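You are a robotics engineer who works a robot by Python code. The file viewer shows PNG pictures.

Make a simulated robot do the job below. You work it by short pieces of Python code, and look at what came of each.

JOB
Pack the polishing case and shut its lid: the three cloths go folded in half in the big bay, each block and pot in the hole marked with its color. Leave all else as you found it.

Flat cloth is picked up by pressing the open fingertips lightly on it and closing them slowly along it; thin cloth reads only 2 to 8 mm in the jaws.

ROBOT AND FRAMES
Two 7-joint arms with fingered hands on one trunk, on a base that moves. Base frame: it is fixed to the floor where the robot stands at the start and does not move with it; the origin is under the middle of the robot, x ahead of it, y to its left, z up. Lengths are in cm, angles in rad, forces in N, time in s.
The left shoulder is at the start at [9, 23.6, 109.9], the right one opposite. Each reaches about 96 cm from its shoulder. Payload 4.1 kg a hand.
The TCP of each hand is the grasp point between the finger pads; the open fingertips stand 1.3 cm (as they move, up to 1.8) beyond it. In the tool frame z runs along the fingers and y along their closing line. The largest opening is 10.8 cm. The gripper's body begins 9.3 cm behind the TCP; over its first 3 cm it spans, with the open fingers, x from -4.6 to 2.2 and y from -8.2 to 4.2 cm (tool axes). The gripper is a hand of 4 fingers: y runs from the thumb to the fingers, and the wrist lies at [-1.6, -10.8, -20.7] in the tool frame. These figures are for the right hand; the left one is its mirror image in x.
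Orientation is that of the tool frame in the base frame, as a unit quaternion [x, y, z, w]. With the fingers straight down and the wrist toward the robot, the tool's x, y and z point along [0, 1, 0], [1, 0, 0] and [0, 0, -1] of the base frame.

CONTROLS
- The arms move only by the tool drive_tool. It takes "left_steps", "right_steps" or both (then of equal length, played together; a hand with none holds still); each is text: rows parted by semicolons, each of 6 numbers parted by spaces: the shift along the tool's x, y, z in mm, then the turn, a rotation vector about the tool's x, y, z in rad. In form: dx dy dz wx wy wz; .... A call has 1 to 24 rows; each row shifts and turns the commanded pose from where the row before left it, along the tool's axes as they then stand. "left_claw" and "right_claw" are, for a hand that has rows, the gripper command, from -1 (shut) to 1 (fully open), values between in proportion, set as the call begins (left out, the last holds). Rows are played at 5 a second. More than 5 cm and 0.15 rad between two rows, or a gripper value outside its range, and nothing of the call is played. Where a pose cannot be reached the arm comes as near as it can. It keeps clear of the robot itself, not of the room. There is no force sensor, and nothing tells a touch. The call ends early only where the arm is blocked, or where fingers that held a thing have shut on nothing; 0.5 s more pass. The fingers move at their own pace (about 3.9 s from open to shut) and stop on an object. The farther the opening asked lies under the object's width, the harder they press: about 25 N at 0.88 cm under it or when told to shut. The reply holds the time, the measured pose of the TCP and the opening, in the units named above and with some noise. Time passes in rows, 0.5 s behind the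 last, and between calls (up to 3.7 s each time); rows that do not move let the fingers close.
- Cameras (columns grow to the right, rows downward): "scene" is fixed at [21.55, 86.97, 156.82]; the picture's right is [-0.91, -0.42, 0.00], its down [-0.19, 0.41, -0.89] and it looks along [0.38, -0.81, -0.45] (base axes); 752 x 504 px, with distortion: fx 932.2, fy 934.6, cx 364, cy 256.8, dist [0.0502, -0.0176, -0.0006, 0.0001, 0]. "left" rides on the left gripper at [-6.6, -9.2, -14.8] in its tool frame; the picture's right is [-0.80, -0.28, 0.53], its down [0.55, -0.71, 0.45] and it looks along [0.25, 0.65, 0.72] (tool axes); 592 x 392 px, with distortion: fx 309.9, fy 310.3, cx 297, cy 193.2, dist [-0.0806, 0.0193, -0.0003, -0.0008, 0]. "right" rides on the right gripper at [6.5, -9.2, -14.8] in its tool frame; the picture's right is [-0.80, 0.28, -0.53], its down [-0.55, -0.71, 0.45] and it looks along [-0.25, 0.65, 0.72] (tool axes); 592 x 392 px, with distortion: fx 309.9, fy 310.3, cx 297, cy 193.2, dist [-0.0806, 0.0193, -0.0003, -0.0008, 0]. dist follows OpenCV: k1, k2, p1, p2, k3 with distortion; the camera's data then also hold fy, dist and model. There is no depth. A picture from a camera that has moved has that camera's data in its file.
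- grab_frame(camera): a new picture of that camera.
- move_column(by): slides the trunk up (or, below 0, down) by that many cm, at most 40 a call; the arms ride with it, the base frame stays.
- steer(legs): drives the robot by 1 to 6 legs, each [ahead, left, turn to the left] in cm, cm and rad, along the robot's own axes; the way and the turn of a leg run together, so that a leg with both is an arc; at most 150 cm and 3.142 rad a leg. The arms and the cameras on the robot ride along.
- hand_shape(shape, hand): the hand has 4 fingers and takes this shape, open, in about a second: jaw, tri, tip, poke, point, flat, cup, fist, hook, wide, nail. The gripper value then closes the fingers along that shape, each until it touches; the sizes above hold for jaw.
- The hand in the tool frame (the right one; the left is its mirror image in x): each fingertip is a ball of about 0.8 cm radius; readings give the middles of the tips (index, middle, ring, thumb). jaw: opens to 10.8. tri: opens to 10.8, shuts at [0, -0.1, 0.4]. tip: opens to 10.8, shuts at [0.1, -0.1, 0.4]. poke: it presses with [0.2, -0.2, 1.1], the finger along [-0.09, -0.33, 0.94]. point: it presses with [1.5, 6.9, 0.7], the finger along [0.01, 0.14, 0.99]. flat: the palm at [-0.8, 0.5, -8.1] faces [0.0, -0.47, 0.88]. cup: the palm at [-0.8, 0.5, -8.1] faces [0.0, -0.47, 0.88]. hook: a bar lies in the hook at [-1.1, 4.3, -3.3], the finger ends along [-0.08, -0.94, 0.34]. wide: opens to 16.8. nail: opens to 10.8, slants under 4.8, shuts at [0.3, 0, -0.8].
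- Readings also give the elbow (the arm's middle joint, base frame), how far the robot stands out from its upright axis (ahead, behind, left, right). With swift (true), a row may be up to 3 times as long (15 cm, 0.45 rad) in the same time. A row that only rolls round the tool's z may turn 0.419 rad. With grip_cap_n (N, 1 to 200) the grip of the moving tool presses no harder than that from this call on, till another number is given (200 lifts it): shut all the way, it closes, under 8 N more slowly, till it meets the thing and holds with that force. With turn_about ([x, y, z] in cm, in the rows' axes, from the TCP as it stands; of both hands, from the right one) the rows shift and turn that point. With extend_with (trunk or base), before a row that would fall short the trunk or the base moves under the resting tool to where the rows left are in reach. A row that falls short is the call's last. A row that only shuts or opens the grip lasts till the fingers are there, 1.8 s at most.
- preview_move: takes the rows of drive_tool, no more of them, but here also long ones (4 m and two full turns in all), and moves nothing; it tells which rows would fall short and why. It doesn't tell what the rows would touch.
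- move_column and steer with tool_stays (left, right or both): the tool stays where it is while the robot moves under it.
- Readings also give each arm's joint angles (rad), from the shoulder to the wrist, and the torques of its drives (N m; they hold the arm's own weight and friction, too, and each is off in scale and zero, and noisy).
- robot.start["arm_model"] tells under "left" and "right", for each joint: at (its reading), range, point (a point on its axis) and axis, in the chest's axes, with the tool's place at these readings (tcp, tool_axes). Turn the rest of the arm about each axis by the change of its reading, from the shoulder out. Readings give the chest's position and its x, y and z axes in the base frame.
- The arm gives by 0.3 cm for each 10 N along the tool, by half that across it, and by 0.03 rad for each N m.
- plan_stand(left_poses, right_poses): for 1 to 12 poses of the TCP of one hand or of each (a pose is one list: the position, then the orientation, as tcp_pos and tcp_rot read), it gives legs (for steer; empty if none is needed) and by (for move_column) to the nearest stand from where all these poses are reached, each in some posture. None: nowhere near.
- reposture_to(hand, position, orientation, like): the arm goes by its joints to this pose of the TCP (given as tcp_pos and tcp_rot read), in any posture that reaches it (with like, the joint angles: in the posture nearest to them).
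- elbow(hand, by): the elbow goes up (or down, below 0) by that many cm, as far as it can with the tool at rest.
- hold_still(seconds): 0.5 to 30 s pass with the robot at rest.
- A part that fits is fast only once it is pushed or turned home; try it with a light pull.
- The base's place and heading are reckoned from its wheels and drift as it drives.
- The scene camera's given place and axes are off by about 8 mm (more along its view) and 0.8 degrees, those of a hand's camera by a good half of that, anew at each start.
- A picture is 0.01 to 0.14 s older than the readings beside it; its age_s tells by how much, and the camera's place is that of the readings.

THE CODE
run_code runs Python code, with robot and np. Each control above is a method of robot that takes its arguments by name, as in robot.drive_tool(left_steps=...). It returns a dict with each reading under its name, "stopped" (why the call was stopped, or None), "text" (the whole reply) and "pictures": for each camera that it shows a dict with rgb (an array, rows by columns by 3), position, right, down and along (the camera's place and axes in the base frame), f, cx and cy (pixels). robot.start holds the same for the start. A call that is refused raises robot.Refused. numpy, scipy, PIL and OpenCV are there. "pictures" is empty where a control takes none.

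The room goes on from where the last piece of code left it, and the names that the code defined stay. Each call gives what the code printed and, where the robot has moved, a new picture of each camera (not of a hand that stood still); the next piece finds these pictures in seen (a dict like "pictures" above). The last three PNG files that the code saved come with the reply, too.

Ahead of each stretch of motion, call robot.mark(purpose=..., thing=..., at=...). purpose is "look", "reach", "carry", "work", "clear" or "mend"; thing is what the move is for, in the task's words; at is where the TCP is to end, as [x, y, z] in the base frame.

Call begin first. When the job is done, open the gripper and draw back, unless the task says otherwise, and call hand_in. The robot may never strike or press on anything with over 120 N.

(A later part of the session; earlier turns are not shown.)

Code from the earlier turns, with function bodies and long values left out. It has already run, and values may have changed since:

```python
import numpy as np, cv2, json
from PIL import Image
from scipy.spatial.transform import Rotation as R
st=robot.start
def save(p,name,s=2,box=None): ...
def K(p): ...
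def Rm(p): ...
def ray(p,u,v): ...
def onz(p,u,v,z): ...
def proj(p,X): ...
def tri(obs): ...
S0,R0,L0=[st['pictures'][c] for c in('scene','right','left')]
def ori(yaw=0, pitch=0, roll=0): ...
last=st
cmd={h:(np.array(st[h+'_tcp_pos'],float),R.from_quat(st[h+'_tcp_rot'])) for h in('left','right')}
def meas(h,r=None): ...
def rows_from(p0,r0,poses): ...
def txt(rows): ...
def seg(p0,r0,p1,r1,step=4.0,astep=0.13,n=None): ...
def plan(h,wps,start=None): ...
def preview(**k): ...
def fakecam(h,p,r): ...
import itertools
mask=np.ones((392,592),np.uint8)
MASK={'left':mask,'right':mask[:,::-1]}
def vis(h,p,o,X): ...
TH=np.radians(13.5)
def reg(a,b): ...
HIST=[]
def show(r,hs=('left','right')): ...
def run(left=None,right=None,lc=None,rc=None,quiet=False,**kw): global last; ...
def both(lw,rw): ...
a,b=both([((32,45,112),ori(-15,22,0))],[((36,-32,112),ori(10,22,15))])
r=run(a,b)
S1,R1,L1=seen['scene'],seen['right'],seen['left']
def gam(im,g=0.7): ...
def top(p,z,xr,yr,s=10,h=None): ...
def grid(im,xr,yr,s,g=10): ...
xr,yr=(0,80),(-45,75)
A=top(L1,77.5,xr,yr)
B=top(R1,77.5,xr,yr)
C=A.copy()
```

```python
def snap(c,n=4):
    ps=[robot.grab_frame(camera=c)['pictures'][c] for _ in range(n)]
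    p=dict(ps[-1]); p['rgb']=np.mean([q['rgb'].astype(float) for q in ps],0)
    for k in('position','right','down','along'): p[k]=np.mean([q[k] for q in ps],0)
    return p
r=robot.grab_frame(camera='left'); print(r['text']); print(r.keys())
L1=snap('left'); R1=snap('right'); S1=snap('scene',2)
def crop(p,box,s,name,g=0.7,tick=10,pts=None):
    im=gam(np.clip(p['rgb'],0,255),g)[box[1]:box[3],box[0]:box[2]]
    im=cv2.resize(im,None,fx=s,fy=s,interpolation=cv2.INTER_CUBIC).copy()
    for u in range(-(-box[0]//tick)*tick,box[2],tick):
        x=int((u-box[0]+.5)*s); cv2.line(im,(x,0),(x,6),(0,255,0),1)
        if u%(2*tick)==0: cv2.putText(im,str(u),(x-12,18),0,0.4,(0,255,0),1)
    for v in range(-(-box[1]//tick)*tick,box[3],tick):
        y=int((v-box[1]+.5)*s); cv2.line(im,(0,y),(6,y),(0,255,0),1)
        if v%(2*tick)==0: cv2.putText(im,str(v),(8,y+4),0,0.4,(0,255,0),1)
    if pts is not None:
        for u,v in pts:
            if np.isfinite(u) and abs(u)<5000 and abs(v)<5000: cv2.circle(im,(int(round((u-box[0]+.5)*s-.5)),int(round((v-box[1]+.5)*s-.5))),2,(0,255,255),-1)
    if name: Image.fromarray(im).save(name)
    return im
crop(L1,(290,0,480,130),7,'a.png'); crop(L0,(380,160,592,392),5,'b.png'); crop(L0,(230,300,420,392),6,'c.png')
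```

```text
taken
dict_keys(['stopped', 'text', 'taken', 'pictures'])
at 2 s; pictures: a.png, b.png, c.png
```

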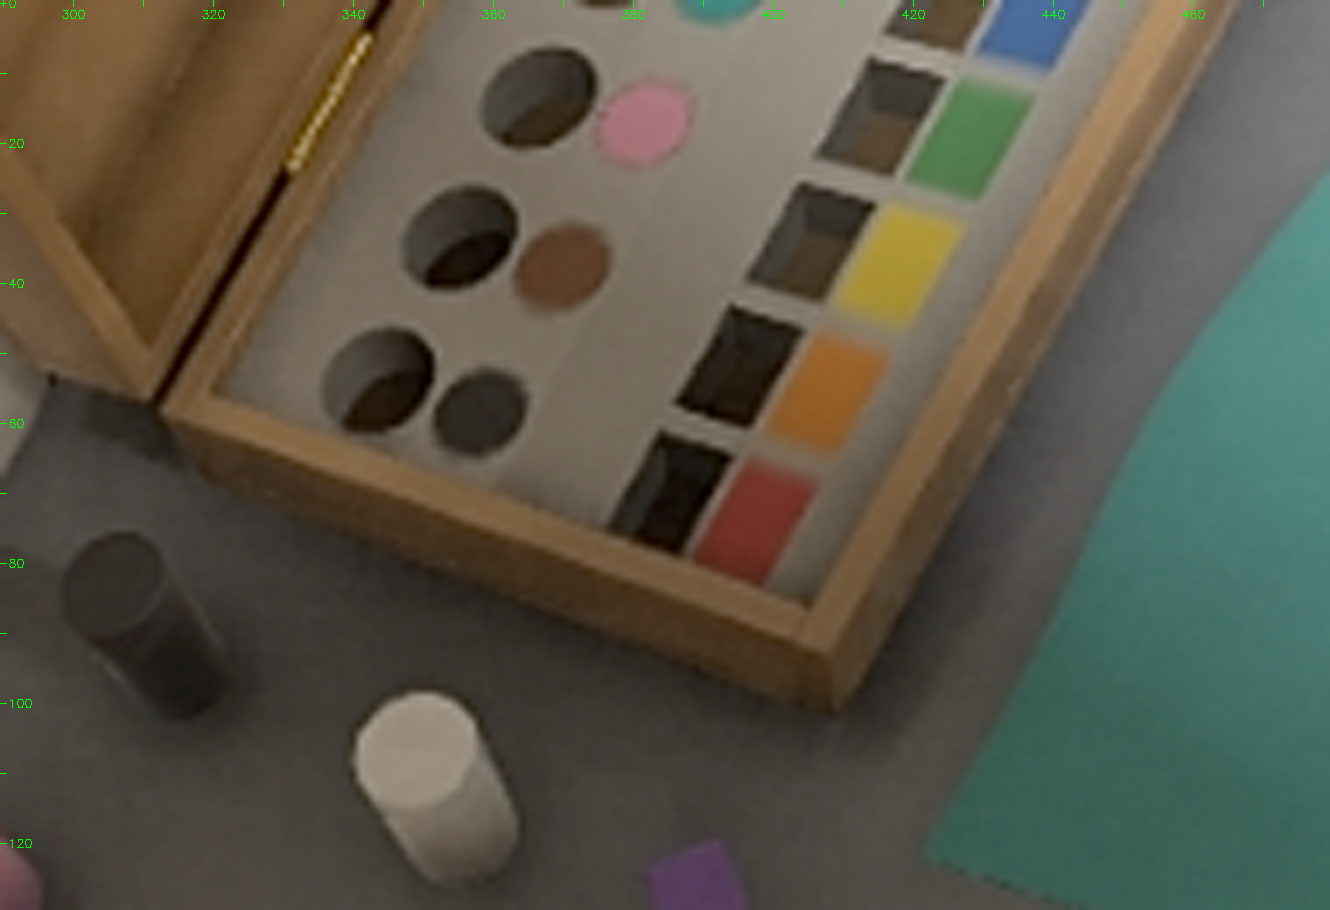

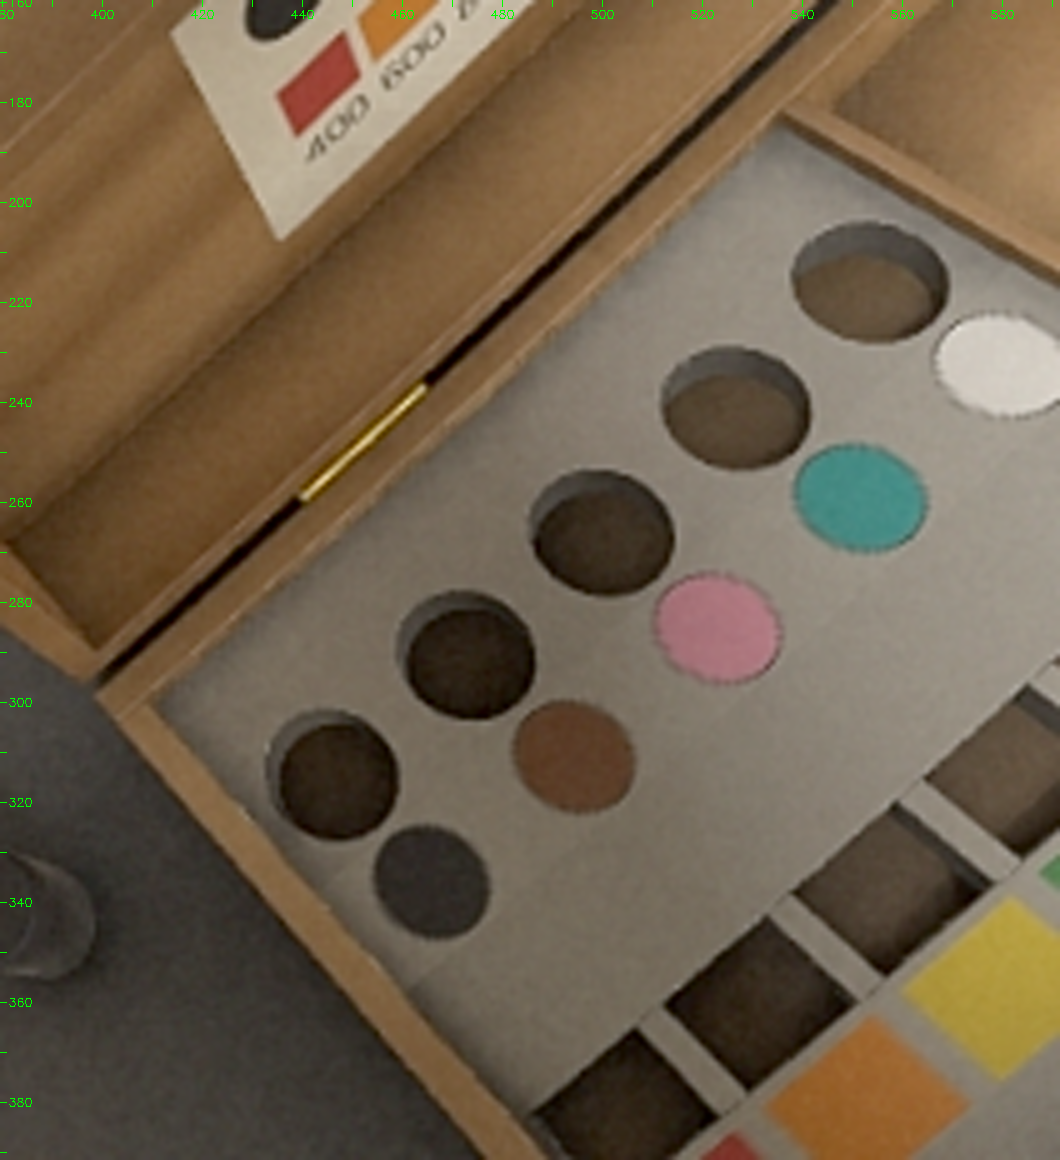

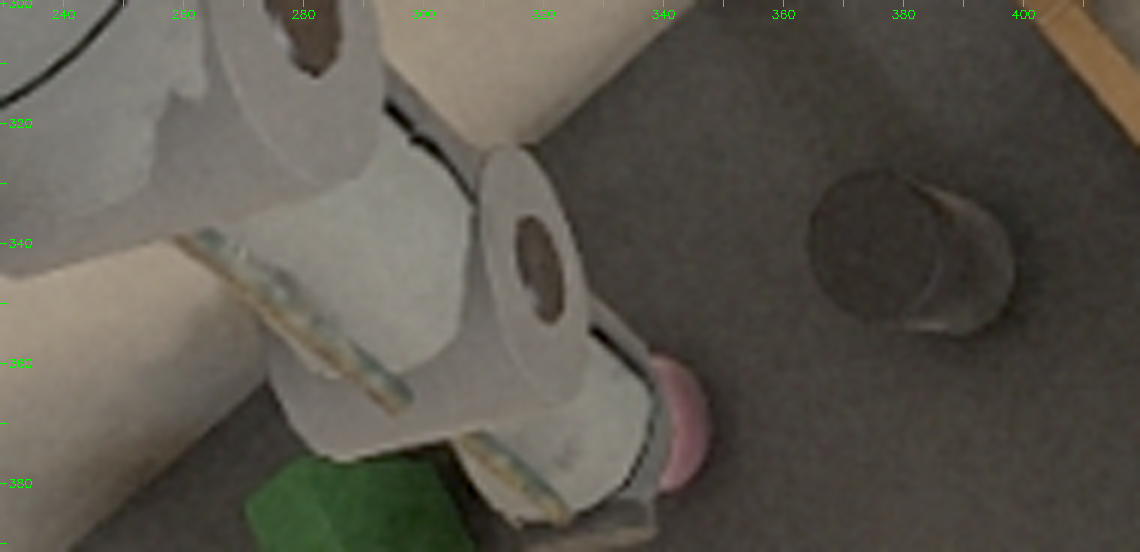

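```python
from scipy.optimize import least_squares
from scipy import ndimage as ndi
def blob(p,u,v,rad):
    im=np.asarray(p['rgb'],float); H,W=im.shape[:2]
    u0,v0=max(0,int(u-rad)),max(0,int(v-rad)); sub=im[v0:int(v+rad)+1,u0:int(u+rad)+1]
    c=im[int(round(v))-1:int(round(v))+2,int(round(u))-1:int(round(u))+2].reshape(-1,3).mean(0)
    d=np.linalg.norm(sub-c,axis=2)
    best=None
    m=d<max(14,0.12*np.linalg.norm(c)*0.6)
    lab,_=ndi.label(m); m=lab==lab[int(round(v))-v0,int(round(u))-u0]; m=ndi.binary_fill_holes(m)
    ring=ndi.binary_dilation(m,iterations=3)&~ndi.binary_dilation(m,iterations=2)
    bg=np.median(sub[ring],0); e=c-bg
    a=np.clip(((sub-bg)@e)/(e@e),0,1); mm=a>0.5
    lab,_=ndi.label(mm&ndi.binary_dilation(m,iterations=2)); mm=lab==lab[int(round(v))-v0,int(round(u))-u0]
    w=np.where(ndi.binary_dilation(mm),np.clip((a-0.25)*2,0,1),0); w[ndi.binary_erosion(mm)]=1
    cy,cx=ndi.center_of_mass(w); return round(cx+u0,2),round(cy+v0,2)
def Z(x,y,box,s): return box[0]+(x+.5)/s-.5, box[1]+(y+.5)/s-.5
PICS={'L0':(L0,'left',0),'L1':(L1,'left',0),'R0':(R0,'right',0),'R1':(R1,'right',0),'S0':(S0,'scene',0),'S1':(S1,'scene',0)}
OBS=[]
def add(pic,name,uv,sig=0.7): OBS.append((pic,name,np.array(uv,float),sig))
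for n,xy in dict(black=(480,413),brown=(563,268),pink=(645,124),orange=(827,393),yellow=(898,264),green=(969,138)).items():
    s=Z(*xy,(290,0),7); b=blob(L1,*s,14); print('L1',n,np.round(s,1),b); add('L1',n,b,0.3)
for n,xy in dict(black=(431,883),brown=(574,757),pink=(717,628),teal=(860,498)).items():
    s=Z(*xy,(380,160),5); b=blob(L0,*s,19); print('L0',n,np.round(s,1),b); add('L0',n,b,0.3)
for n,xy in dict(black=(237,27),brown=(298,51),pink=(360,76),teal=(421,101),white=(484,125),red=(160,115),orange=(213,135),yellow=(267,156),green=(321,178),blue=(375,198),purple=(429,220)).items():
    add('R1',n,Z(*xy,(0,0),3),0.5)
for n,xy in dict(h1=(378,380),h2=(460,238),h3=(539,98),BL=(160,407),FL=(833,655),FLb=(838,714),tealFL=(924,859),blacktop=(113,585)).items(): add('L1',n,Z(*xy,(290,0),7))
for n,xy in dict(h1=(332,775),h2=(466,655),h3=(601,533),h4=(736,408),h5=(870,283),BL=(96,695),white=(1003,365)).items(): add('L0',n,Z(*xy,(380,160),5))
add('L0','blacktop',Z(875,247,(230,300),6))
for n,xy in dict(h2=(324,19),h3=(385,43),h4=(446,67),h5=(507,91),FL=(83,128),FR=(913,470),BR=(1003,222),tealFL=(48,202),creamFL=(467,376),creamFR=(856,526),creamNR=(693,944),creamNL=(242,775),tabNR=(733,1004)).items(): add('R1',n,Z(*xy,(0,0),3),1)
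for n,xy in dict(creamFR=(988,767),creamNR=(1343,812),tabNR=(1371,793),FR=(943,709),BR=(697,681),h5=(656,973),creamFL=(958,990)).items(): add('S0',n,Z(*xy,(0,0),2),1)
add('S1','white',(352,490),1)
for n,xy in dict(FR=(290,704),BR=(371,450),creamFR=(231,763)).items(): add('R0',n,Z(*xy,(0,0),2),1)
add('L0','boxTL',(541,48.5),1);add('R0','boxTL',(35,85),1)
def corrected(p,e,b=None):
    q=dict(p); M=Rm(p); q['position']=np.array(p['position'])+M.T@e[:3]
    M2=R.from_rotvec(e[3:]).as_matrix()@M
    if b is not None:
        Rz=R.from_euler('z',b[2]).as_matrix(); q['position']=Rz@q['position']+np.r_[b[:2],0]; M2=M2@Rz.T
    q['right'],q['down'],q['along']=M2; return q
def BA(planes=(),nst=1,verbose=True):
    names=sorted({o[1] for o in OBS}); cams=['left','right','scene']
    X0=[]
    for n in names:
        ob=[(PICS[o[0]][0],*o[2]) for o in OBS if o[1]==n]
        X0.append(tri(ob)[0] if len(ob)>1 else onz(*ob[0],79))
    X0=np.array(X0); x0=np.r_[np.zeros(18),np.zeros(3*(nst-1)),X0.ravel()]; k=18+3*(nst-1)
    byp={pn:[o for o in OBS if o[0]==pn] for pn in PICS}
    def f(x):
        X=x[k:].reshape(-1,3); E=x[:18].reshape(3,6); B=np.vstack([np.zeros(3),x[18:k].reshape(-1,3)]); res=[]
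        for pn,os in byp.items():
            if not os: continue
            p,c,s=PICS[pn]; q=corrected(p,E[cams.index(c)],B[s])
            uv=proj(q,X[[names.index(o[1]) for o in os]]); res.append(((uv-np.array([o[2] for o in os]))/np.array([o[3] for o in os])[:,None]).ravel())
        res.append((E/np.array([[.3]*3+[.005]*3]*2+[[.6]*3+[.009]*3])).ravel())
        res.append((B[1:]/np.array([1,1,.02])).ravel())
        for pl in planes:
            z=X[[names.index(n) for n in pl if n in names],2]; res.append((z-z.mean())/0.02)
        res.append(((X-X0)/30).ravel())
        return np.concatenate(res)
    s=least_squares(f,x0,loss='soft_l1',f_scale=2)
    X=dict(zip(names,s.x[k:].reshape(-1,3))); E=dict(zip(cams,s.x[:18].reshape(3,6)))
    cov=np.linalg.inv(s.jac.T@s.jac); sd=np.sqrt(np.diag(cov))
    if verbose:
        print('cost',s.cost,len(s.fun))
        for i,c in enumerate(cams): print(c,E[c][:3].round(2),np.degrees(E[c][3:]).round(2))
        print('base',s.x[18:k])
        for i,n in enumerate(names): print(n,X[n].round(2),sd[k+3*i:k+3*i+3].round(2))
    return X,E,s.x[18:k].reshape(-1,3)
PL=[['black','brown','pink','teal','white','red','orange','yellow','green','blue','purple','h1','h2','h3','h4','h5'],['FL','FR','BL','BR'],['FLb','tealFL','creamFL','creamFR','creamNR','creamNL','tabNR']]
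X,E,B=BA(PL)
```

```text
L1 black [358.1  58.6] (np.float64(358.07), np.float64(58.69))
L1 brown [370.   37.9] (np.float64(369.82), np.float64(37.87))
L1 pink [381.7  17.3] (np.float64(381.78), np.float64(16.93))
L1 orange [407.7  55.7] (np.float64(407.64), np.float64(55.82))
L1 yellow [417.9  37.3] (np.float64(417.96), np.float64(37.17))
L1 green [428.   19.3] (np.float64(427.94), np.float64(19.74))
L0 black [465.8 336.2] (np.float64(465.77), np.float64(336.05))
L0 brown [494.4 311. ] (np.float64(494.29), np.float64(310.95))
L0 pink [523.  285.2] (np.float64(523.38), np.float64(285.15))
L0 teal [551.6 259.2] (np.float64(551.47), np.float64(259.2))
cost 8.677772961414579 258
left [0.06 0.12 0.17] [-0.04 -0.15 -0.01]
right [ 0.04 -0.11 -0.42] [ 0.05  0.01 -0.24]
scene [0.13 0.26 0.15] [ 0.06 -0.09  0.32]
base []
BL [63.12 27.89 81.15] [0.26 0.22 0.36]
BR [ 74.79 -22.98  81.15] [0.31 0.27 0.36]
FL [44.78 23.67 81.15] [0.27 0.24 0.36]
FLb [44.87 23.6  77.7 ] [0.28 0.25 0.37]
FR [ 56.46 -27.38  81.15] [0.27 0.27 0.36]
black [56.11 23.31 80.57] [0.25 0.21 0.35]
blacktop [59.49 32.47 83.  ] [0.25 0.22 0.41]
blue [51.77  8.27 80.57] [0.27 0.23 0.35]
boxTL [74.05  0.35 93.23] [0.29 0.21 0.33]
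brown [57.05 19.21 80.57] [0.25 0.21 0.35]
creamFL [46.63 -2.12 77.7 ] [0.27 0.25 0.36]
creamFR [ 52.46 -26.33  77.7 ] [0.27 0.27 0.37]
creamNL [22.09 -7.51 77.7 ] [0.32 0.27 0.37]
creamNR [ 27.87 -31.98  77.7 ] [0.29 0.29 0.37]
green [50.89 11.72 80.56] [0.26 0.23 0.35]
h1 [59.02 23.96 80.57] [0.25 0.22 0.35]
h2 [59.96 19.87 80.56] [0.26 0.22 0.35]
h3 [60.89 15.78 80.56] [0.26 0.22 0.35]
h4 [61.84 11.67 80.56] [0.27 0.23 0.35]
h5 [62.77  7.59 80.57] [0.27 0.23 0.35]
orange [49.34 18.52 80.56] [0.25 0.22 0.35]
pink [57.97 15.05 80.57] [0.26 0.22 0.35]
purple [52.52  4.84 80.57] [0.27 0.23 0.35]
red [48.53 21.86 80.57] [0.27 0.25 0.35]
tabNR [ 26.45 -35.43  77.69] [0.3  0.3  0.37]
teal [58.91 11.01 80.56] [0.26 0.22 0.35]
tealFL [40.91 25.19 77.69] [0.27 0.24 0.36]
white [59.85  6.9  80.57] [0.27 0.23 0.35]
yellow [50.15 15.06 80.57] [0.26 0.23 0.35]
at 2 s; pictures: none, as the robot has not moved
```

```python
AM=st['arm_model']
def fk(h,q):
    m=AM[h]; Rr=np.eye(3); t=np.zeros(3); pts=[]; axs=[]
    for i in range(7):
        a=np.array(m['axis'][i]); a=a/np.linalg.norm(a); c=np.array(m['point'][i])
        pts.append(Rr@c+t); axs.append(Rr@a)
        th=q[i]-m['at'][i]; Kx=np.array([[0,-a[2],a[1]],[a[2],0,-a[0]],[-a[1],a[0],0]])
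        Ri=np.eye(3)+np.sin(th)*Kx+(1-np.cos(th))*Kx@Kx
        t=t+Rr@(c-Ri@c); Rr=Rr@Ri
    return Rr@np.array(m['tcp'])+t, Rr@np.array(m['tool_axes']).T, np.array(pts), np.array(axs)
for h in('left','right'):
    p,M,pts,_=fk(h,last[h+'_joint angles']); print(p+last['chest position'],last[h+'_tcp_pos'],pts[3]+last['chest position'])
def ik(h,p,r,q0,it=60):
    lim=np.array(AM[h]['range']); q=np.array(q0,float); Mt=r.as_matrix(); mid=lim.mean(1); half=(lim[:,1]-lim[:,0])/2
    for k in range(it):
        pp,M,pts,ax=fk(h,q)
        e=np.r_[(p-pp),25*R.from_matrix(Mt@M.T).as_rotvec()]
        J=np.vstack([np.cross(ax,pp-pts).T,25*ax.T])
        Jp=J.T@np.linalg.inv(J@J.T+4*np.eye(6))
        g=-((q-mid)/half)**5*0.25
        dq=Jp@e+((np.eye(7)-np.linalg.pinv(J)@J)@g if k<it-8 else 0)
        dq*=min(1,0.3/max(1e-9,np.abs(dq).max())); q=np.clip(q+dq,lim[:,0],lim[:,1])
    pp,M,pts,ax=fk(h,q); err=np.linalg.norm(p-pp)+25*R.from_matrix(Mt@M.T).magnitude()
    return q,err,np.min(np.minimum(q-lim[:,0],lim[:,1]-q)),pts
TH=np.radians(12.9)
def W(u,v,z): return np.array([u*np.cos(TH)-v*np.sin(TH),u*np.sin(TH)+v*np.cos(TH),z])
def UV(P): P=np.asarray(P); return np.array([P[0]*np.cos(TH)+P[1]*np.sin(TH),-P[0]*np.sin(TH)+P[1]*np.cos(TH),P[2]])
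QL=st['left_joint angles']; QR=st['right_joint angles']; QRf=[1.356,1.276,-0.6,1.681,1.355,-1.676,0.65]
tasks=[]
for nm,vc in(('cream',-24.9),('teal',3),('yellow',31.5)):
    tasks+= [(nm,vc,32.5,79,0),(nm+'up',vc,32.5,94,-10)]
tasks+=[('bay hi',-24,65,94,-30),('bay lo',-24,53.5,80.5,-30)]
for bu,bv,dz in[(-12,0,0),(-12,0,10),(-16,0,5)]:
    print('stand',bu,bv,dz)
    for nm,vc,u,z,pi in tasks:
        s=nm.ljust(9)
        for h,sg,q0 in(('left',1,QL),('right',-1,QR),('right',-1,QRf)):
            q,err,mg,pts=ik(h,np.array([u-bu,vc+sg*9-bv,z-108.6-dz]),ori(0,pi),q0)
            s+=' | e%.1f m%.2f el%s q4 %.1f q7 %.1f'%(err,mg,pts[3].round(0).astype(int),q[3],q[6])
        print(s)
```

```text
[ 31.40304032  45.06126728 112.25136273] [31.81, 45.05, 112.05] [ -4.18563429  52.90176778 131.069705  ]
[ 35.43002677 -31.9506665  112.21671778] [35.9, -31.95, 112.07] [ 11.33629988 -59.93502618 121.58886823]
stand -12 0 0
cream     | e0.0 m0.39 el[46 16  1] q4 2.1 q7 2.3 | e0.0 m0.19 el[ 16 -61   2] q4 2.3 q7 -2.0 | e3.2 m0.00 el[ 13 -62  -3] q4 2.5 q7 1.4
creamup   | e0.0 m0.29 el[42 14 19] q4 2.2 q7 2.4 | e0.0 m0.10 el[ 10 -60  14] q4 2.4 q7 -2.0 | e11.4 m0.00 el[  9 -54  23] q4 2.5 q7 2.0
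teal      | e5.6 m0.00 el[ 36  48 -10] q4 2.5 q7 1.8 | e0.0 m0.24 el[ 45 -33  10] q4 2.3 q7 -1.0 | e1.4 m0.00 el[ 42 -40  -6] q4 2.5 q7 2.1
tealup    | e21.8 m0.00 el[37 49  8] q4 2.5 q7 2.1 | e0.0 m0.11 el[ 40 -33  23] q4 2.4 q7 -1.0 | e15.3 m0.00 el[ 42 -40  13] q4 2.5 q7 2.3
yellow    | e0.0 m0.06 el[ 9 62  3] q4 2.4 q7 1.3 | e0.0 m0.37 el[41 -5 11] q4 1.5 q7 -1.1 | e0.0 m0.44 el[ 45 -10   2] q4 1.9 q7 2.3
yellowup  | e6.4 m0.00 el[ 3 62  0] q4 2.5 q7 1.0 | e0.0 m0.50 el[37 -6 23] q4 1.6 q7 -1.1 | e0.0 m0.48 el[40 -8 19] q4 2.0 q7 2.4
bay hi    | e0.0 m0.58 el[46 18 -7] q4 1.3 q7 1.5 | e0.0 m0.38 el[ 31 -54   4] q4 1.7 q7 -2.0 | e0.0 m0.67 el[ 30 -53 -11] q4 1.8 q7 1.1
bay lo    | e0.0 m0.46 el[ 38  19 -23] q4 1.5 q7 1.5 | e0.0 m0.06 el[ 20 -57 -15] q4 2.0 q7 -2.2 | e0.0 m0.47 el[ 19 -55 -20] q4 2.0 q7 1.2
stand -12 0 10
cream     | e0.0 m0.28 el[ 43  18 -15] q4 1.9 q7 2.1 | e0.0 m0.29 el[ 15 -61  -7] q4 2.2 q7 -2.0 | e0.0 m0.15 el[ 11 -60 -12] q4 2.4 q7 1.3
creamup   | e0.0 m0.32 el[45 13  8] q4 2.2 q7 2.5 | e0.0 m0.08 el[ 12 -62   2] q4 2.4 q7 -2.0 | e9.2 m0.00 el[ 10 -62   2] q4 2.5 q7 1.5
teal      | e0.0 m0.14 el[ 26  46 -26] q4 2.4 q7 1.5 | e0.0 m0.35 el[ 46 -31   1] q4 2.2 q7 -1.0 | e0.0 m0.21 el[ 30 -41 -26] q4 2.3 q7 1.6
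tealup    | e10.3 m0.00 el[ 34  46 -17] q4 2.5 q7 1.6 | e0.0 m0.12 el[ 44 -27  17] q4 2.4 q7 -0.8 | e7.6 m0.00 el[ 43 -39  -6] q4 2.5 q7 2.1
yellow    | e0.0 m0.23 el[ 8 61 -8] q4 2.3 q7 1.3 | e0.0 m0.27 el[42 -4  2] q4 1.4 q7 -1.0 | e0.0 m0.34 el[ 42 -12 -13] q4 1.7 q7 2.1
yellowup  | e0.0 m0.02 el[ 5 62  5] q4 2.5 q7 1.5 | e0.0 m0.36 el[38 -3 16] q4 1.6 q7 -0.9 | e0.0 m0.38 el[43 -8  8] q4 2.0 q7 2.4
bay hi    | e0.0 m0.50 el[ 43  17 -14] q4 1.2 q7 1.5 | e0.0 m0.17 el[ 31 -54  -6] q4 1.6 q7 -2.1 | e0.0 m0.78 el[ 28 -51 -18] q4 1.7 q7 1.1
bay lo    | e0.0 m0.41 el[ 34  18 -27] q4 1.3 q7 1.5 | e1.1 m0.00 el[ 16 -50 -26] q4 1.8 q7 -2.5 | e0.0 m0.69 el[ 16 -50 -26] q4 1.8 q7 1.2
stand -16 0 5
cream     | e0.0 m0.38 el[46 18 -7] q4 1.9 q7 2.1 | e0.0 m0.34 el[ 19 -60  -2] q4 2.2 q7 -2.0 | e0.0 m0.13 el[ 15 -60  -9] q4 2.4 q7 1.3
creamup   | e0.0 m0.39 el[45 16 12] q4 2.1 q7 2.4 | e0.0 m0.17 el[ 14 -61   6] q4 2.3 q7 -2.0 | e6.5 m0.00 el[ 13 -62   2] q4 2.5 q7 1.4
teal      | e0.0 m0.11 el[ 34  47 -15] q4 2.4 q7 1.7 | e0.0 m0.38 el[ 45 -34   4] q4 2.1 q7 -1.1 | e0.0 m0.17 el[ 39 -42 -14] q4 2.3 q7 1.8
tealup    | e10.0 m0.00 el[38 48  0] q4 2.5 q7 1.9 | e0.0 m0.20 el[ 42 -34  18] q4 2.3 q7 -1.0 | e5.3 m0.00 el[ 43 -40   5] q4 2.5 q7 2.1
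yellow    | e0.0 m0.21 el[11 62 -6] q4 2.3 q7 1.2 | e0.0 m0.35 el[43 -5  6] q4 1.4 q7 -1.1 | e0.0 m0.42 el[ 44 -12  -6] q4 1.7 q7 2.1
yellowup  | e0.0 m0.05 el[ 8 62  8] q4 2.5 q7 1.4 | e0.0 m0.46 el[39 -6 18] q4 1.5 q7 -1.1 | e0.0 m0.45 el[ 43 -10  12] q4 1.9 q7 2.3
bay hi    | e0.0 m0.50 el[ 45  16 -10] q4 1.1 q7 1.5 | e0.0 m0.31 el[ 34 -52   1] q4 1.5 q7 -2.0 | e0.0 m0.86 el[ 32 -50 -14] q4 1.6 q7 1.0
bay lo    | e0.0 m0.45 el[ 38  18 -23] q4 1.3 q7 1.5 | e0.0 m0.01 el[ 22 -54 -19] q4 1.8 q7 -2.3 | e0.0 m0.68 el[ 20 -51 -23] q4 1.8 q7 1.2
at 2 s; pictures: none, as the robot has not moved
```

```python
def relseq(bu,bv,dz,seq,d=9):
    out={'left':[],'right':[]}
    for (vc,u,z,pi) in seq:
        for h,sg in(('left',1),('right',-1)):
            out[h].append((np.array([u-bu+0.4,vc+sg*d-bv-0.1,z-dz]),ori(0,pi)))
    return out
def cl(vc): return [(vc,32.5,86,0),(vc,32.5,79,0),(vc,32.5,95,0),(-24,48,96,-10),(-24,65,94,-30),(-24,53.5,80.5,-30),(-24,50,92,-15)]
for stand in[(-18,0,5),(-16,-3,8),(-20,0,0),(-20,-3,8)]:
    print('=====',stand)
    for sq in(cl(-24.9)+cl(3), cl(-24.9)[:1]+cl(3)[-3:]+cl(31.5)):
        o=relseq(*stand,sq)
        try: print('\n'.join(l for l in preview(**o).split('\n') if 'fingertips' not in l))
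        except Exception as e: print('EXC',e)
```

```text
===== (-18, 0, 5)
left hand would fall short: row 1, 2, 3, 4, 5, 6, 7, 8, 9, 10, 11, 12, 13, 14 (row 1: joint 2, 4 at its end (1 is at the shoulder); short by 56.8 cm and 0.367 rad; another posture of the arm reaches the last pose; with extend_with the robot looks for a place from which the rows are in reach)
left hand would fall short: row 1, 2, 3, 4, 5, 8, 9, 10, 11 (row 1: joint 2, 4 at its end (1 is at the shoulder); short by 56.8 cm and 0.367 rad; another posture of the arm reaches the last pose; with extend_with the robot looks for a place from which the rows are in reach)
===== (-16, -3, 8)
left hand would fall short: row 1, 2, 3, 4, 5, 6, 7, 8, 9, 10, 11, 12, 13, 14 (row 1: joint 2, 4 at its end (1 is at the shoulder); short by 56.4 cm and 0.384 rad; another posture of the arm reaches the last pose; with extend_with the robot looks for a place from which the rows are in reach)
left hand would fall short: row 1, 2, 3, 4, 5, 6, 8, 9, 10, 11 (row 1: joint 2, 4 at its end (1 is at the shoulder); short by 56.4 cm and 0.384 rad; another posture of the arm reaches the last pose; with extend_with the robot looks for a place from which the rows are in reach)
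===== (-20, 0, 0)
left hand would fall short: row 1, 2, 3, 4, 5, 6, 7, 8, 9, 10, 11, 12, 13, 14 (row 1: joint 2, 4 at its end (1 is at the shoulder); short by 53.1 cm and 0.349 rad; another posture of the arm reaches the last pose; with extend_with the robot looks for a place from which the rows are in reach)
left hand would fall short: row 1, 2, 3, 4, 5, 8, 9, 10, 11 (row 1: joint 2, 4 at its end (1 is at the shoulder); short by 53.1 cm and 0.349 rad; another posture of the arm reaches the last pose; with extend_with the robot looks for a place from which the rows are in reach)
===== (-20, -3, 8)
left hand would fall short: row 1, 2, 3, 4, 5, 6, 7, 8, 9, 10, 11, 12, 13, 14 (row 1: joint 2, 4 at its end (1 is at the shoulder); short by 56.1 cm and 0.367 rad; another posture of the arm reaches the last pose; with extend_with the robot looks for a place from which the rows are in reach)
left hand would fall short: row 1, 2, 3, 4, 5, 6, 8, 9, 10, 11 (row 1: joint 2, 4 at its end (1 is at the shoulder); short by 56.1 cm and 0.367 rad; another posture of the arm reaches the last pose; with extend_with the robot looks for a place from which the rows are in reach)
at 2 s; pictures: scene
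```

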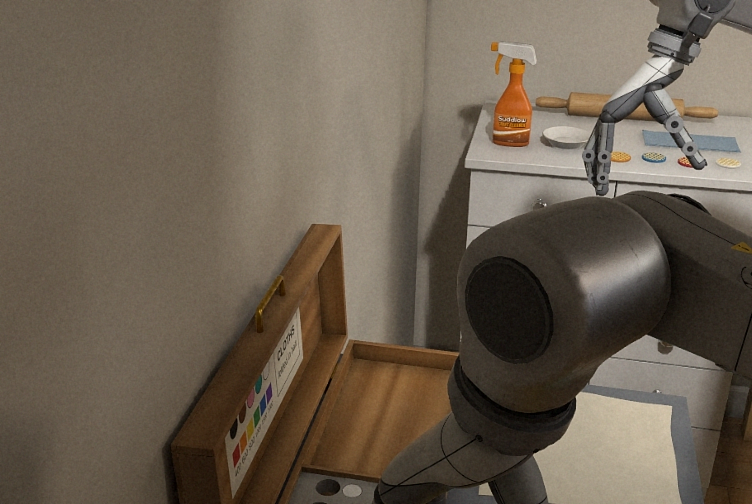

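```python
for stand in[(-18,0,5),(-16,-3,8),(-20,0,0),(-20,-3,8)]:
    print('=====',stand)
    for sq in(cl(-24.9)+cl(3), cl(-24.9)[:1]+cl(3)[-3:]+cl(31.5)):
        o=relseq(*stand,sq)
        o['left']=[(np.array([58,35,102.]),ori(0,0))]+o['left']; o['right']=[(np.array([52,-30,102.]),ori(0,0))]+o['right']
        try: print('\n'.join(l for l in preview(**o).split('\n') if 'fingertips' not in l))
        except Exception as e: print('EXC',e)
```

```text
===== (-18, 0, 5)
every row is in reach
every row is in reach
===== (-16, -3, 8)
left hand would fall short: row 11 (row 11: joint 4, 6 at its end (1 is at the shoulder); short by 4.4 cm and 0.0 rad; another posture of the arm reaches the last pose; with extend_with the robot looks for a place from which the rows are in reach)
every row is in reach
===== (-20, 0, 0)
every row is in reach
every row is in reach
===== (-20, -3, 8)
every row is in reach
every row is in reach
at 2 s; pictures: scene
```

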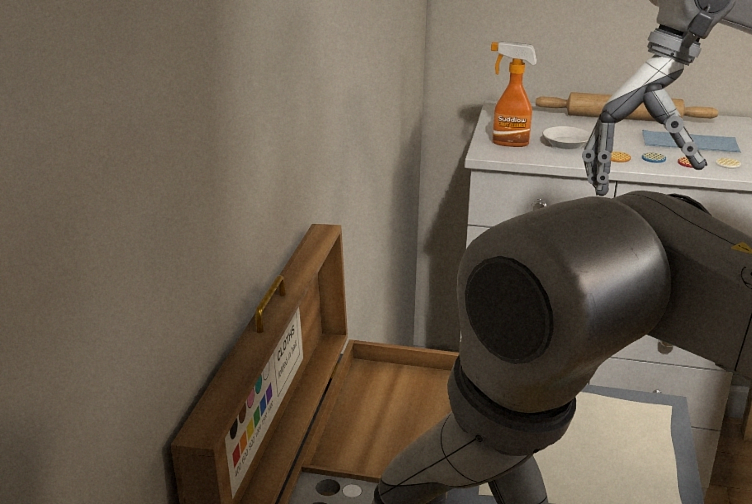

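```python
def sync(r):
    global last
    last=r; HIST.append(r)
    for h in('left','right'): cmd[h]=meas(h,r)
robot.mark(purpose='reach',thing='cream cloth',at=W(32.5,-24.9,79).round(1).tolist())
r=robot.steer(legs=[[-18.3,-1.9,0.223]]); print(r['stopped'],r['robot x, y, heading'])
r=robot.move_column(by=6); sync(r); print(r['text'])
```

```text
None [-17.96, -4.08, 0.223]
clock: 5.7
left_tcp_pos: [3.19, 47.11, 117.94]
left_tcp_rot: [0.707, 0.681, -0.132, -0.137]
left_width: 10.78
left_shape: jaw
left_fingertips: [[-0.87, 6.13, 0.43], [1.05, 6.16, 0.39], [2.82, 6.22, -0.05], [0.73, -6.03, 0.22]]
left_joint angles: [0.958, 2.368, -0.522, 2.272, 2.339, -1.361, 0.175]
left_joint torques: [2.66, 9.45, 7.91, -7.05, -1.07, 0.23, 0.07]
left_elbow: [-33.2, 47.0, 137.0]
right_tcp_pos: [24.3, -26.99, 117.99]
right_tcp_rot: [0.557, 0.799, -0.088, -0.21]
right_width: 10.79
right_shape: jaw
right_fingertips: [[0.88, 6.08, 0.41], [-0.97, 6.16, 0.39], [-2.78, 6.21, -0.06], [-0.76, -6.17, 0.22]]
right_joint angles: [0.764, 1.862, -0.225, 2.007, -0.979, 1.559, -2.566]
right_joint torques: [8.66, 11.6, 6.9, -5.09, 1.15, -0.56, 0.14]
right_elbow: [6.6, -59.7, 127.7]
trunk travel left (down, up): [-65.3, 28.7]
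robot x, y, heading: [-17.96, -4.08, 0.223]
stands out: [45.0, 29.0, 61.0, 68.0]
chest position: [-17.78, -3.81, 114.5]
chest axes: [[0.9746, 0.2238, -0.0016], [-0.2238, 0.9746, 0.0], [0.0016, 0.0003, 1.0]]
at 6 s; pictures: scene, right, left
```

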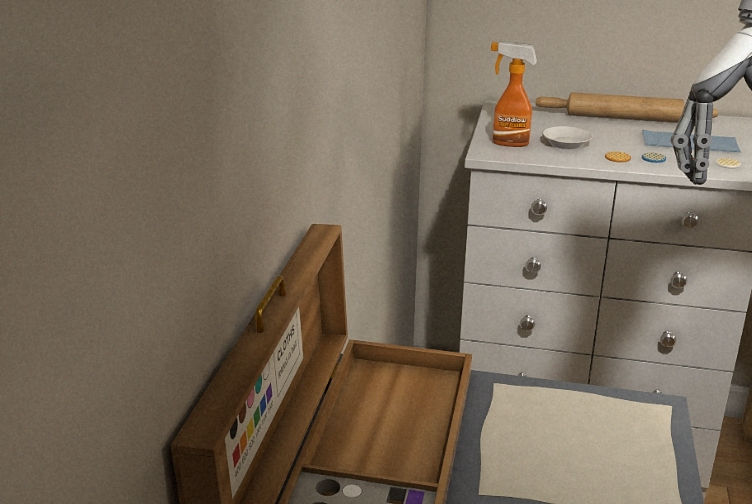

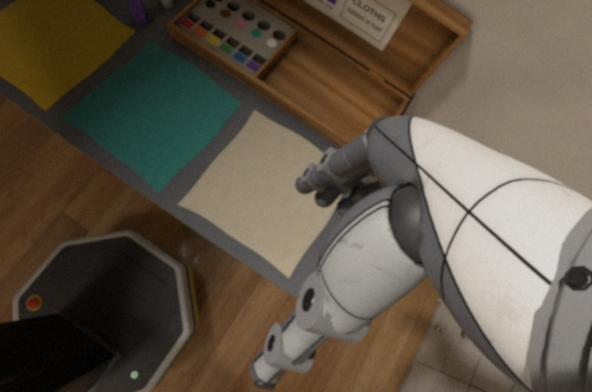

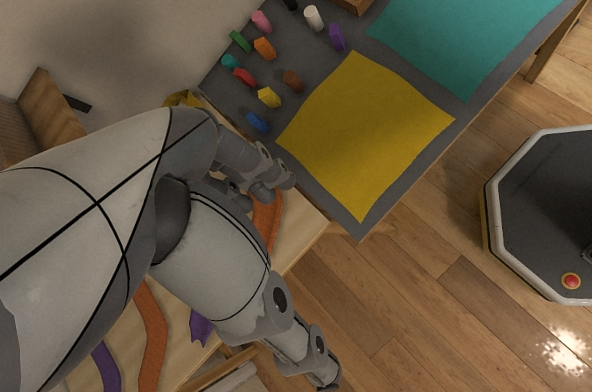

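```python
L2=snap('left'); R2=snap('right'); S2=snap('scene',3)
PICS.update(L2=(L2,'left',1),R2=(R2,'right',1),S2=(S2,'scene',0))
def C(p,c,b=None): return corrected(p,E[c],b)
names=list(X)
crop(L2,(190,0,480,250),5,'a.png',pts=proj(C(L2,'left'),[X[n] for n in names]))
crop(R2,(20,0,380,300),4,'b.png',pts=proj(C(R2,'right'),[X[n] for n in names]))
crop(S2,(160,210,720,504),2.5,'c.png',pts=proj(C(S2,'scene'),[X[n] for n in names]))
```

```text
at 6 s; pictures: a.png, b.png, c.png
```

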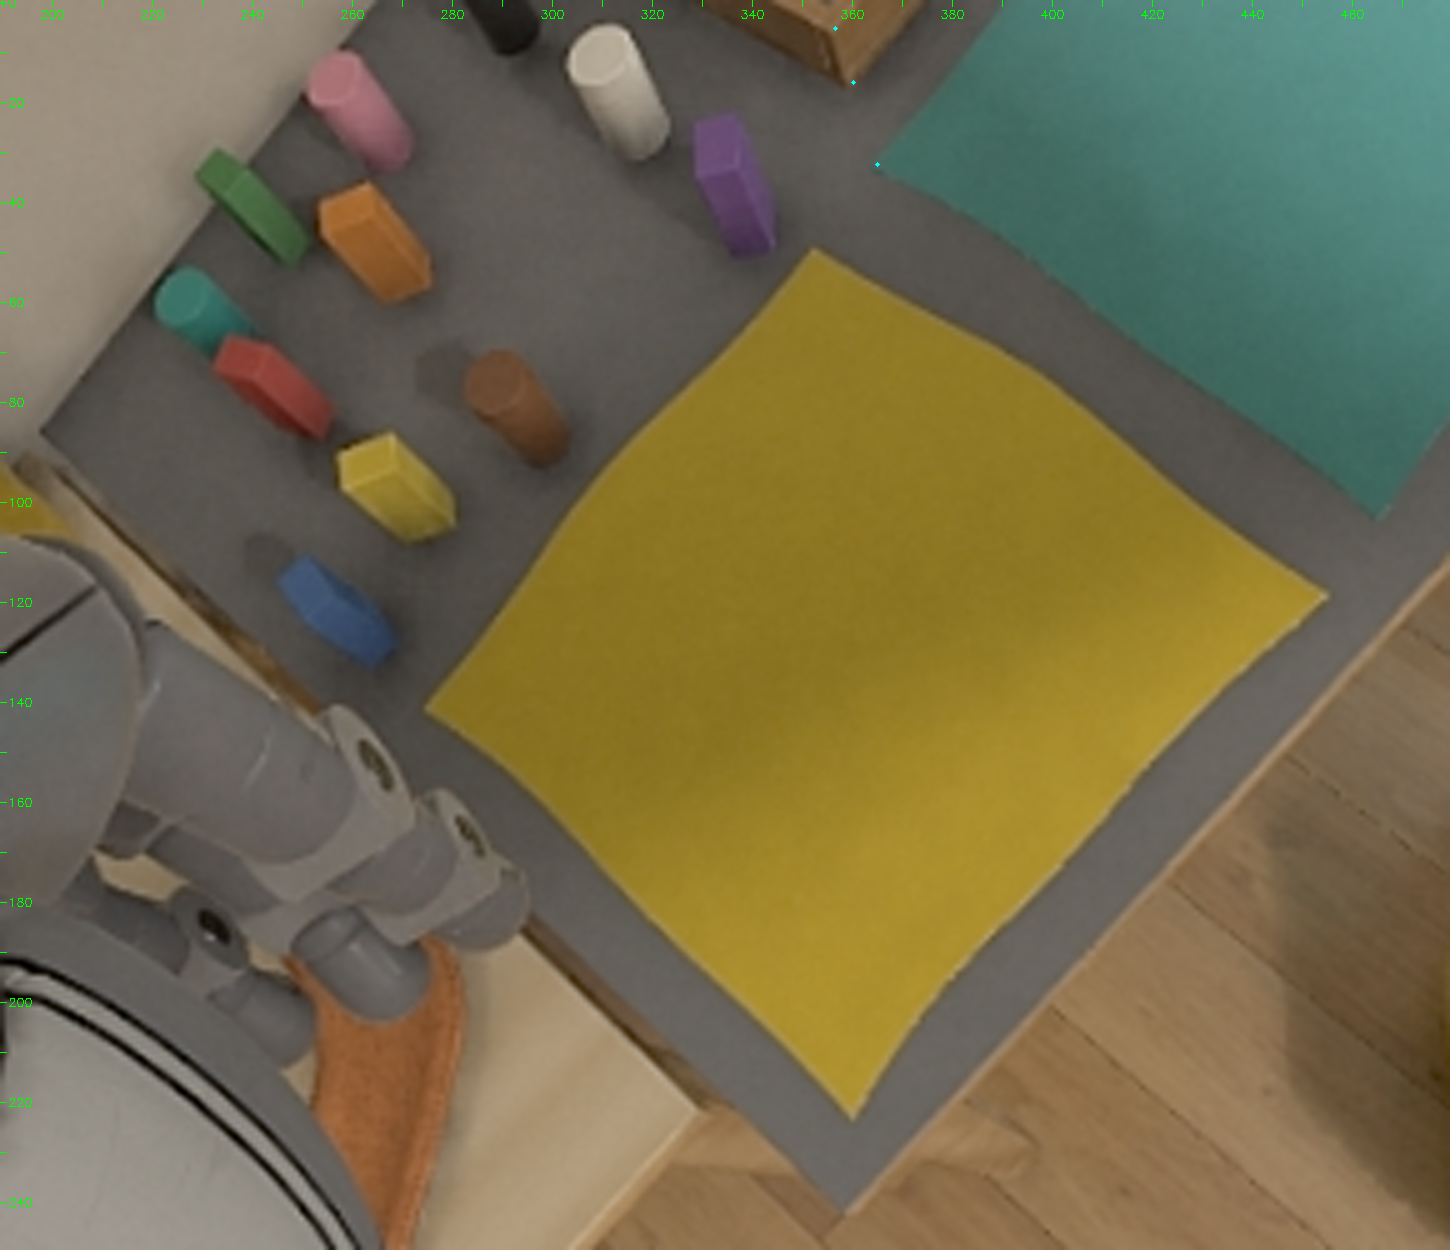

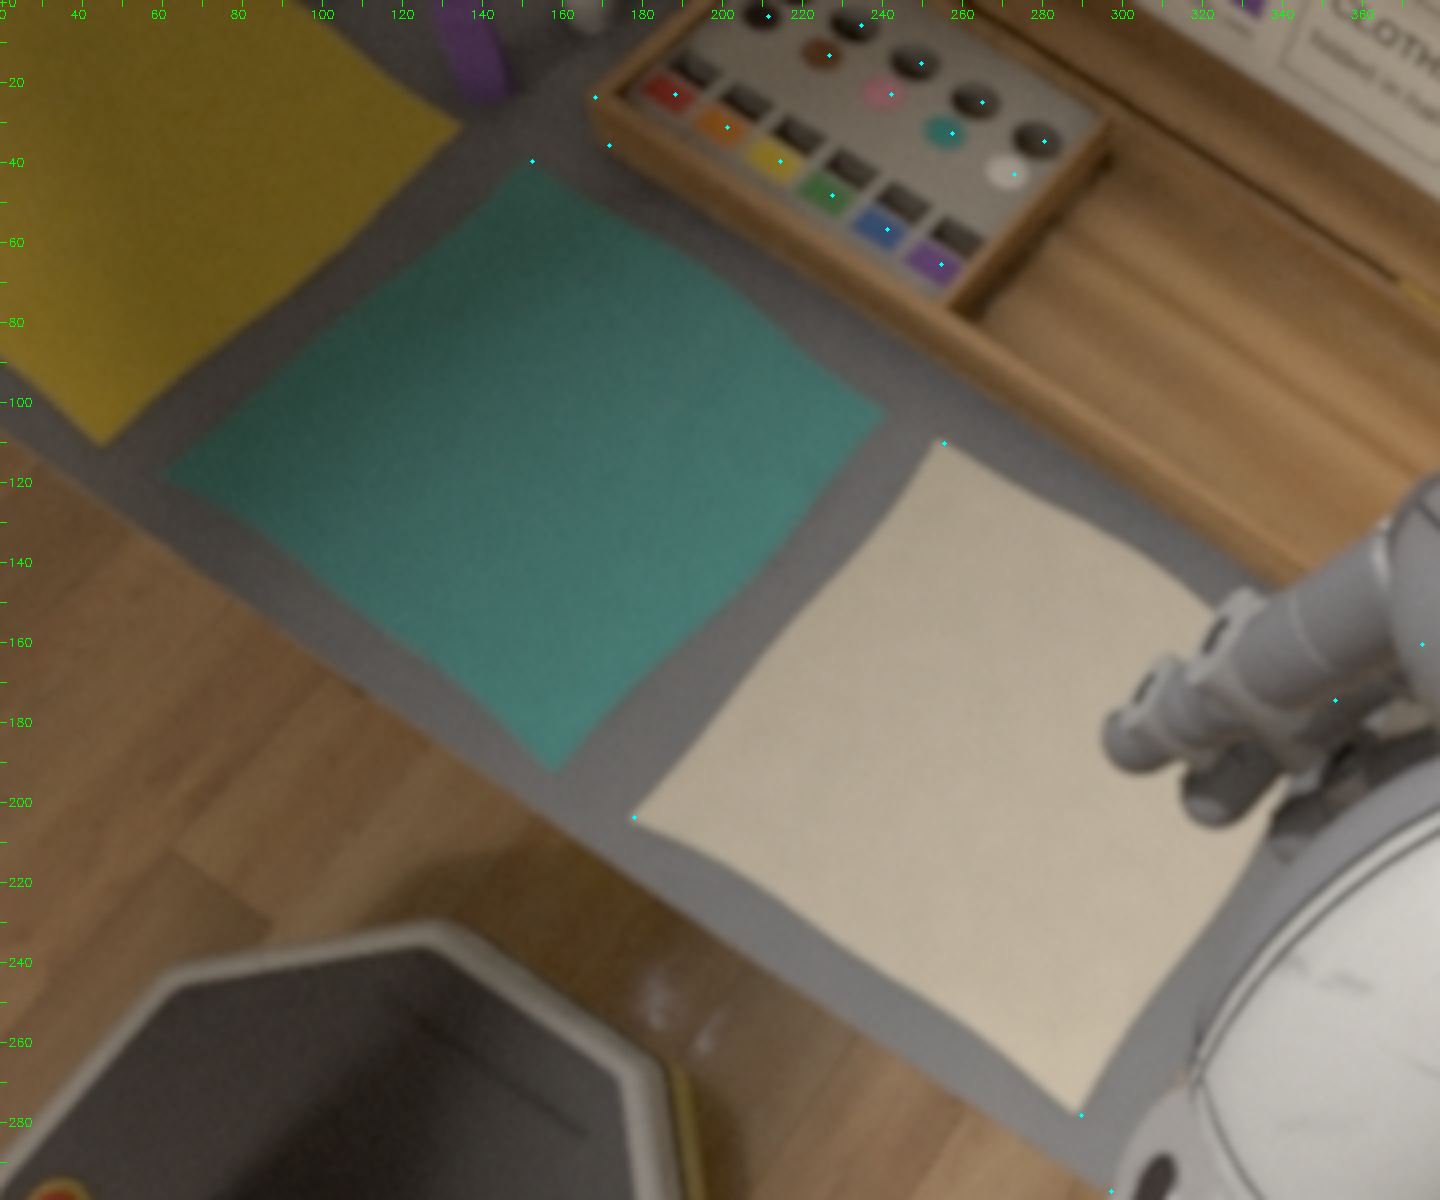

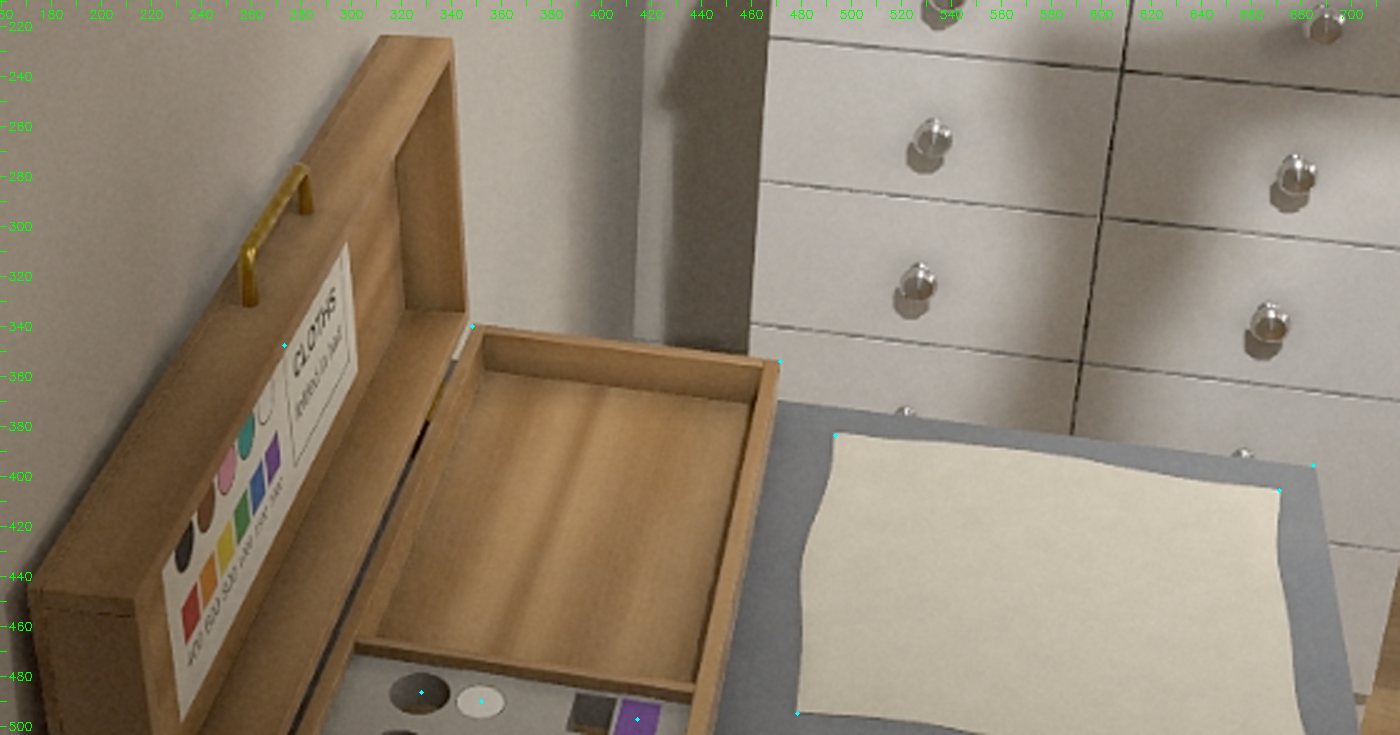

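```python
for n,xy in dict(FLb=(848,86),FL=(829,31),tealFL=(876,168),tealNL=(1379,519),yelFR=(813,247),yelFL=(424,709),yelNL=(853,1121),yelNR=(1330,595),whitetop=(601,56),pinktop=(335,81),browntop=(497,382),tealtop=(186,298)).items(): add('L2',n,Z(*xy,(190,0),5))
for n,xy in dict(brown=(821,54),pink=(884,94),teal=(944,132),white=(1007,172),red=(668,93),orange=(720,125),yellow=(772,159),green=(825,194),blue=(879,229),purple=(934,265),h3=(914,62),h4=(975,101),h5=(1037,140)).items(): add('R2',n,Z(*xy,(20,0),4),0.5)
for n,xy in dict(tealFL=(527,156),tealFR=(889,413),tealNR=(555,774),tealNL=(161,473),creamFL=(938,437),creamNL=(628,819),creamNR=(1078,1115),yelFR=(466,124),yelNR=(103,450)).items(): add('R2',n,Z(*xy,(20,0),4),1)
for n,xy in dict(tealFR=(415,363),tealNR=(167,752)).items(): add('R1',n,Z(*xy,(0,0),3),1)
for n,xy in dict(yelFR=(728,578),yelFL=(423,1104),whitetop=(479,432),pinktop=(195,481),browntop=(453,791)).items(): add('L1',n,Z(*xy,(230,0),4))
add('L1','yelNL',(485,379.5),1); add('L1','yelNR',(578.5,224.5),1)
PL[2]+=['tealNL','tealFR','tealNR','yelFR','yelFL','yelNL','yelNR']
PL.append(['blacktop','whitetop','pinktop','browntop','tealtop'])
X,E,B=BA(PL,2,False)
print(E,B)
def toS(P,b):  # start frame -> frame reckoned at this stand
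    return R.from_euler('z',-b[2]).apply(np.asarray(P)-np.r_[b[:2],0])
for n in X: print(n,UV(toS(X[n],B[0])).round(2))
Sc=C(S2,'scene')
def onv(p,uu,vv,v):
    o,d=ray(p,uu,vv); o2,d2=UV(o),UV(d); return o2+d2*(v-o2[1])/d2[1]
print('divider',[UV(toS(onz(Sc,*Z(x,y,(160,210),2.5),X['FL'][2]),B[0])).round(1) for x,y in[(357,641),(695,686),(356,646),(694,692),(484,333),(763,366)]])
print('floor at right wall',onv(Sc,*Z(600,378,(160,210),2.5),-38.4).round(2))
print('lid right end',[onv(Sc,*Z(x,y,(160,210),2.5),-39.2).round(1) for x,y in[(381,36),(453,39),(469,316)]])
print('lid left end',[onv(Sc,*Z(x,y,(160,210),2.5),13.1).round(1) for x,y in[(28,590),(135,601)]])
```

```text
{'left': array([-0.08982378,  0.12882177,  0.24394752,  0.00213984, -0.00408583,
       -0.00170767]), 'right': array([-3.60910223e-03, -2.64704567e-02, -4.76748357e-01,  5.15906378e-04,
        2.70057779e-04, -4.10078611e-03]), 'scene': array([-0.05748547,  0.42268031, -0.07041406,  0.00046912, -0.00275616,
        0.00720256])} [[ 0.17825875 -0.14713879 -0.00151569]]
BL [67.59 13.56 81.07]
BR [ 67.67 -38.79  81.07]
FL [48.82 13.51 81.07]
FLb [48.86 13.44 77.64]
FR [ 48.77 -39.02  81.07]
black [59.74 10.64 80.43]
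blacktop [65.06 18.83 82.97]
blue [52.12 -3.1  80.43]
boxTL [ 72.18 -15.79  93.09]
brown [59.74  6.43 80.43]
browntop [49.03 32.89 82.97]
creamFL [ 44.84 -12.11  77.64]
creamFR [ 45.1  -37.09  77.64]
creamNL [ 19.58 -12.03  77.64]
creamNR [ 19.84 -37.21  77.64]
green [52.07  0.48 80.42]
h1 [62.73 10.63 80.43]
h2 [62.73  6.42 80.43]
h3 [62.73  2.23 80.43]
h4 [62.74 -2.01 80.43]
h5 [62.75 -6.22 80.43]
orange [52.08  7.47 80.43]
pink [59.72  2.16 80.43]
pinktop [66.3  26.64 82.97]
purple [52.09 -6.65 80.43]
red [52.02 10.93 80.43]
tabNR [ 17.69 -40.23  77.64]
teal [59.74 -2.   80.43]
tealFL [45.33 15.83 77.64]
tealFR [44.48 -9.06 77.64]
tealNL [20.22 16.92 77.64]
tealNR [19.3  -7.97 77.64]
tealtop [65.37 38.21 82.97]
white [59.74 -6.24 80.43]
whitetop [55.5  19.83 82.97]
yelFL [45.04 44.89 77.64]
yelFR [45.05 19.84 77.64]
yelNL [19.52 45.14 77.64]
yelNR [19.7  20.13 77.64]
yellow [52.09  3.92 80.43]
divider [array([66.6, -8.5, 81.1]), array([49.6, -8.9, 81.1]), array([66.5, -8.1, 81.1]), array([49.6, -8.5, 81.1]), array([ 66.8, -38.1,  81.1]), array([ 49.7, -38.2,  81.1])]
floor at right wall [ 59.61 -38.4   78.86]
lid right end [array([ 73.2, -39.2,  99.9]), array([ 68.9, -39.2, 100.2]), array([ 68. , -39.2,  81.6])]
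lid left end [array([73.4, 13.1, 99.8]), array([ 69. ,  13.1, 100. ])]
at 6 s; pictures: none, as the robot has not moved
```

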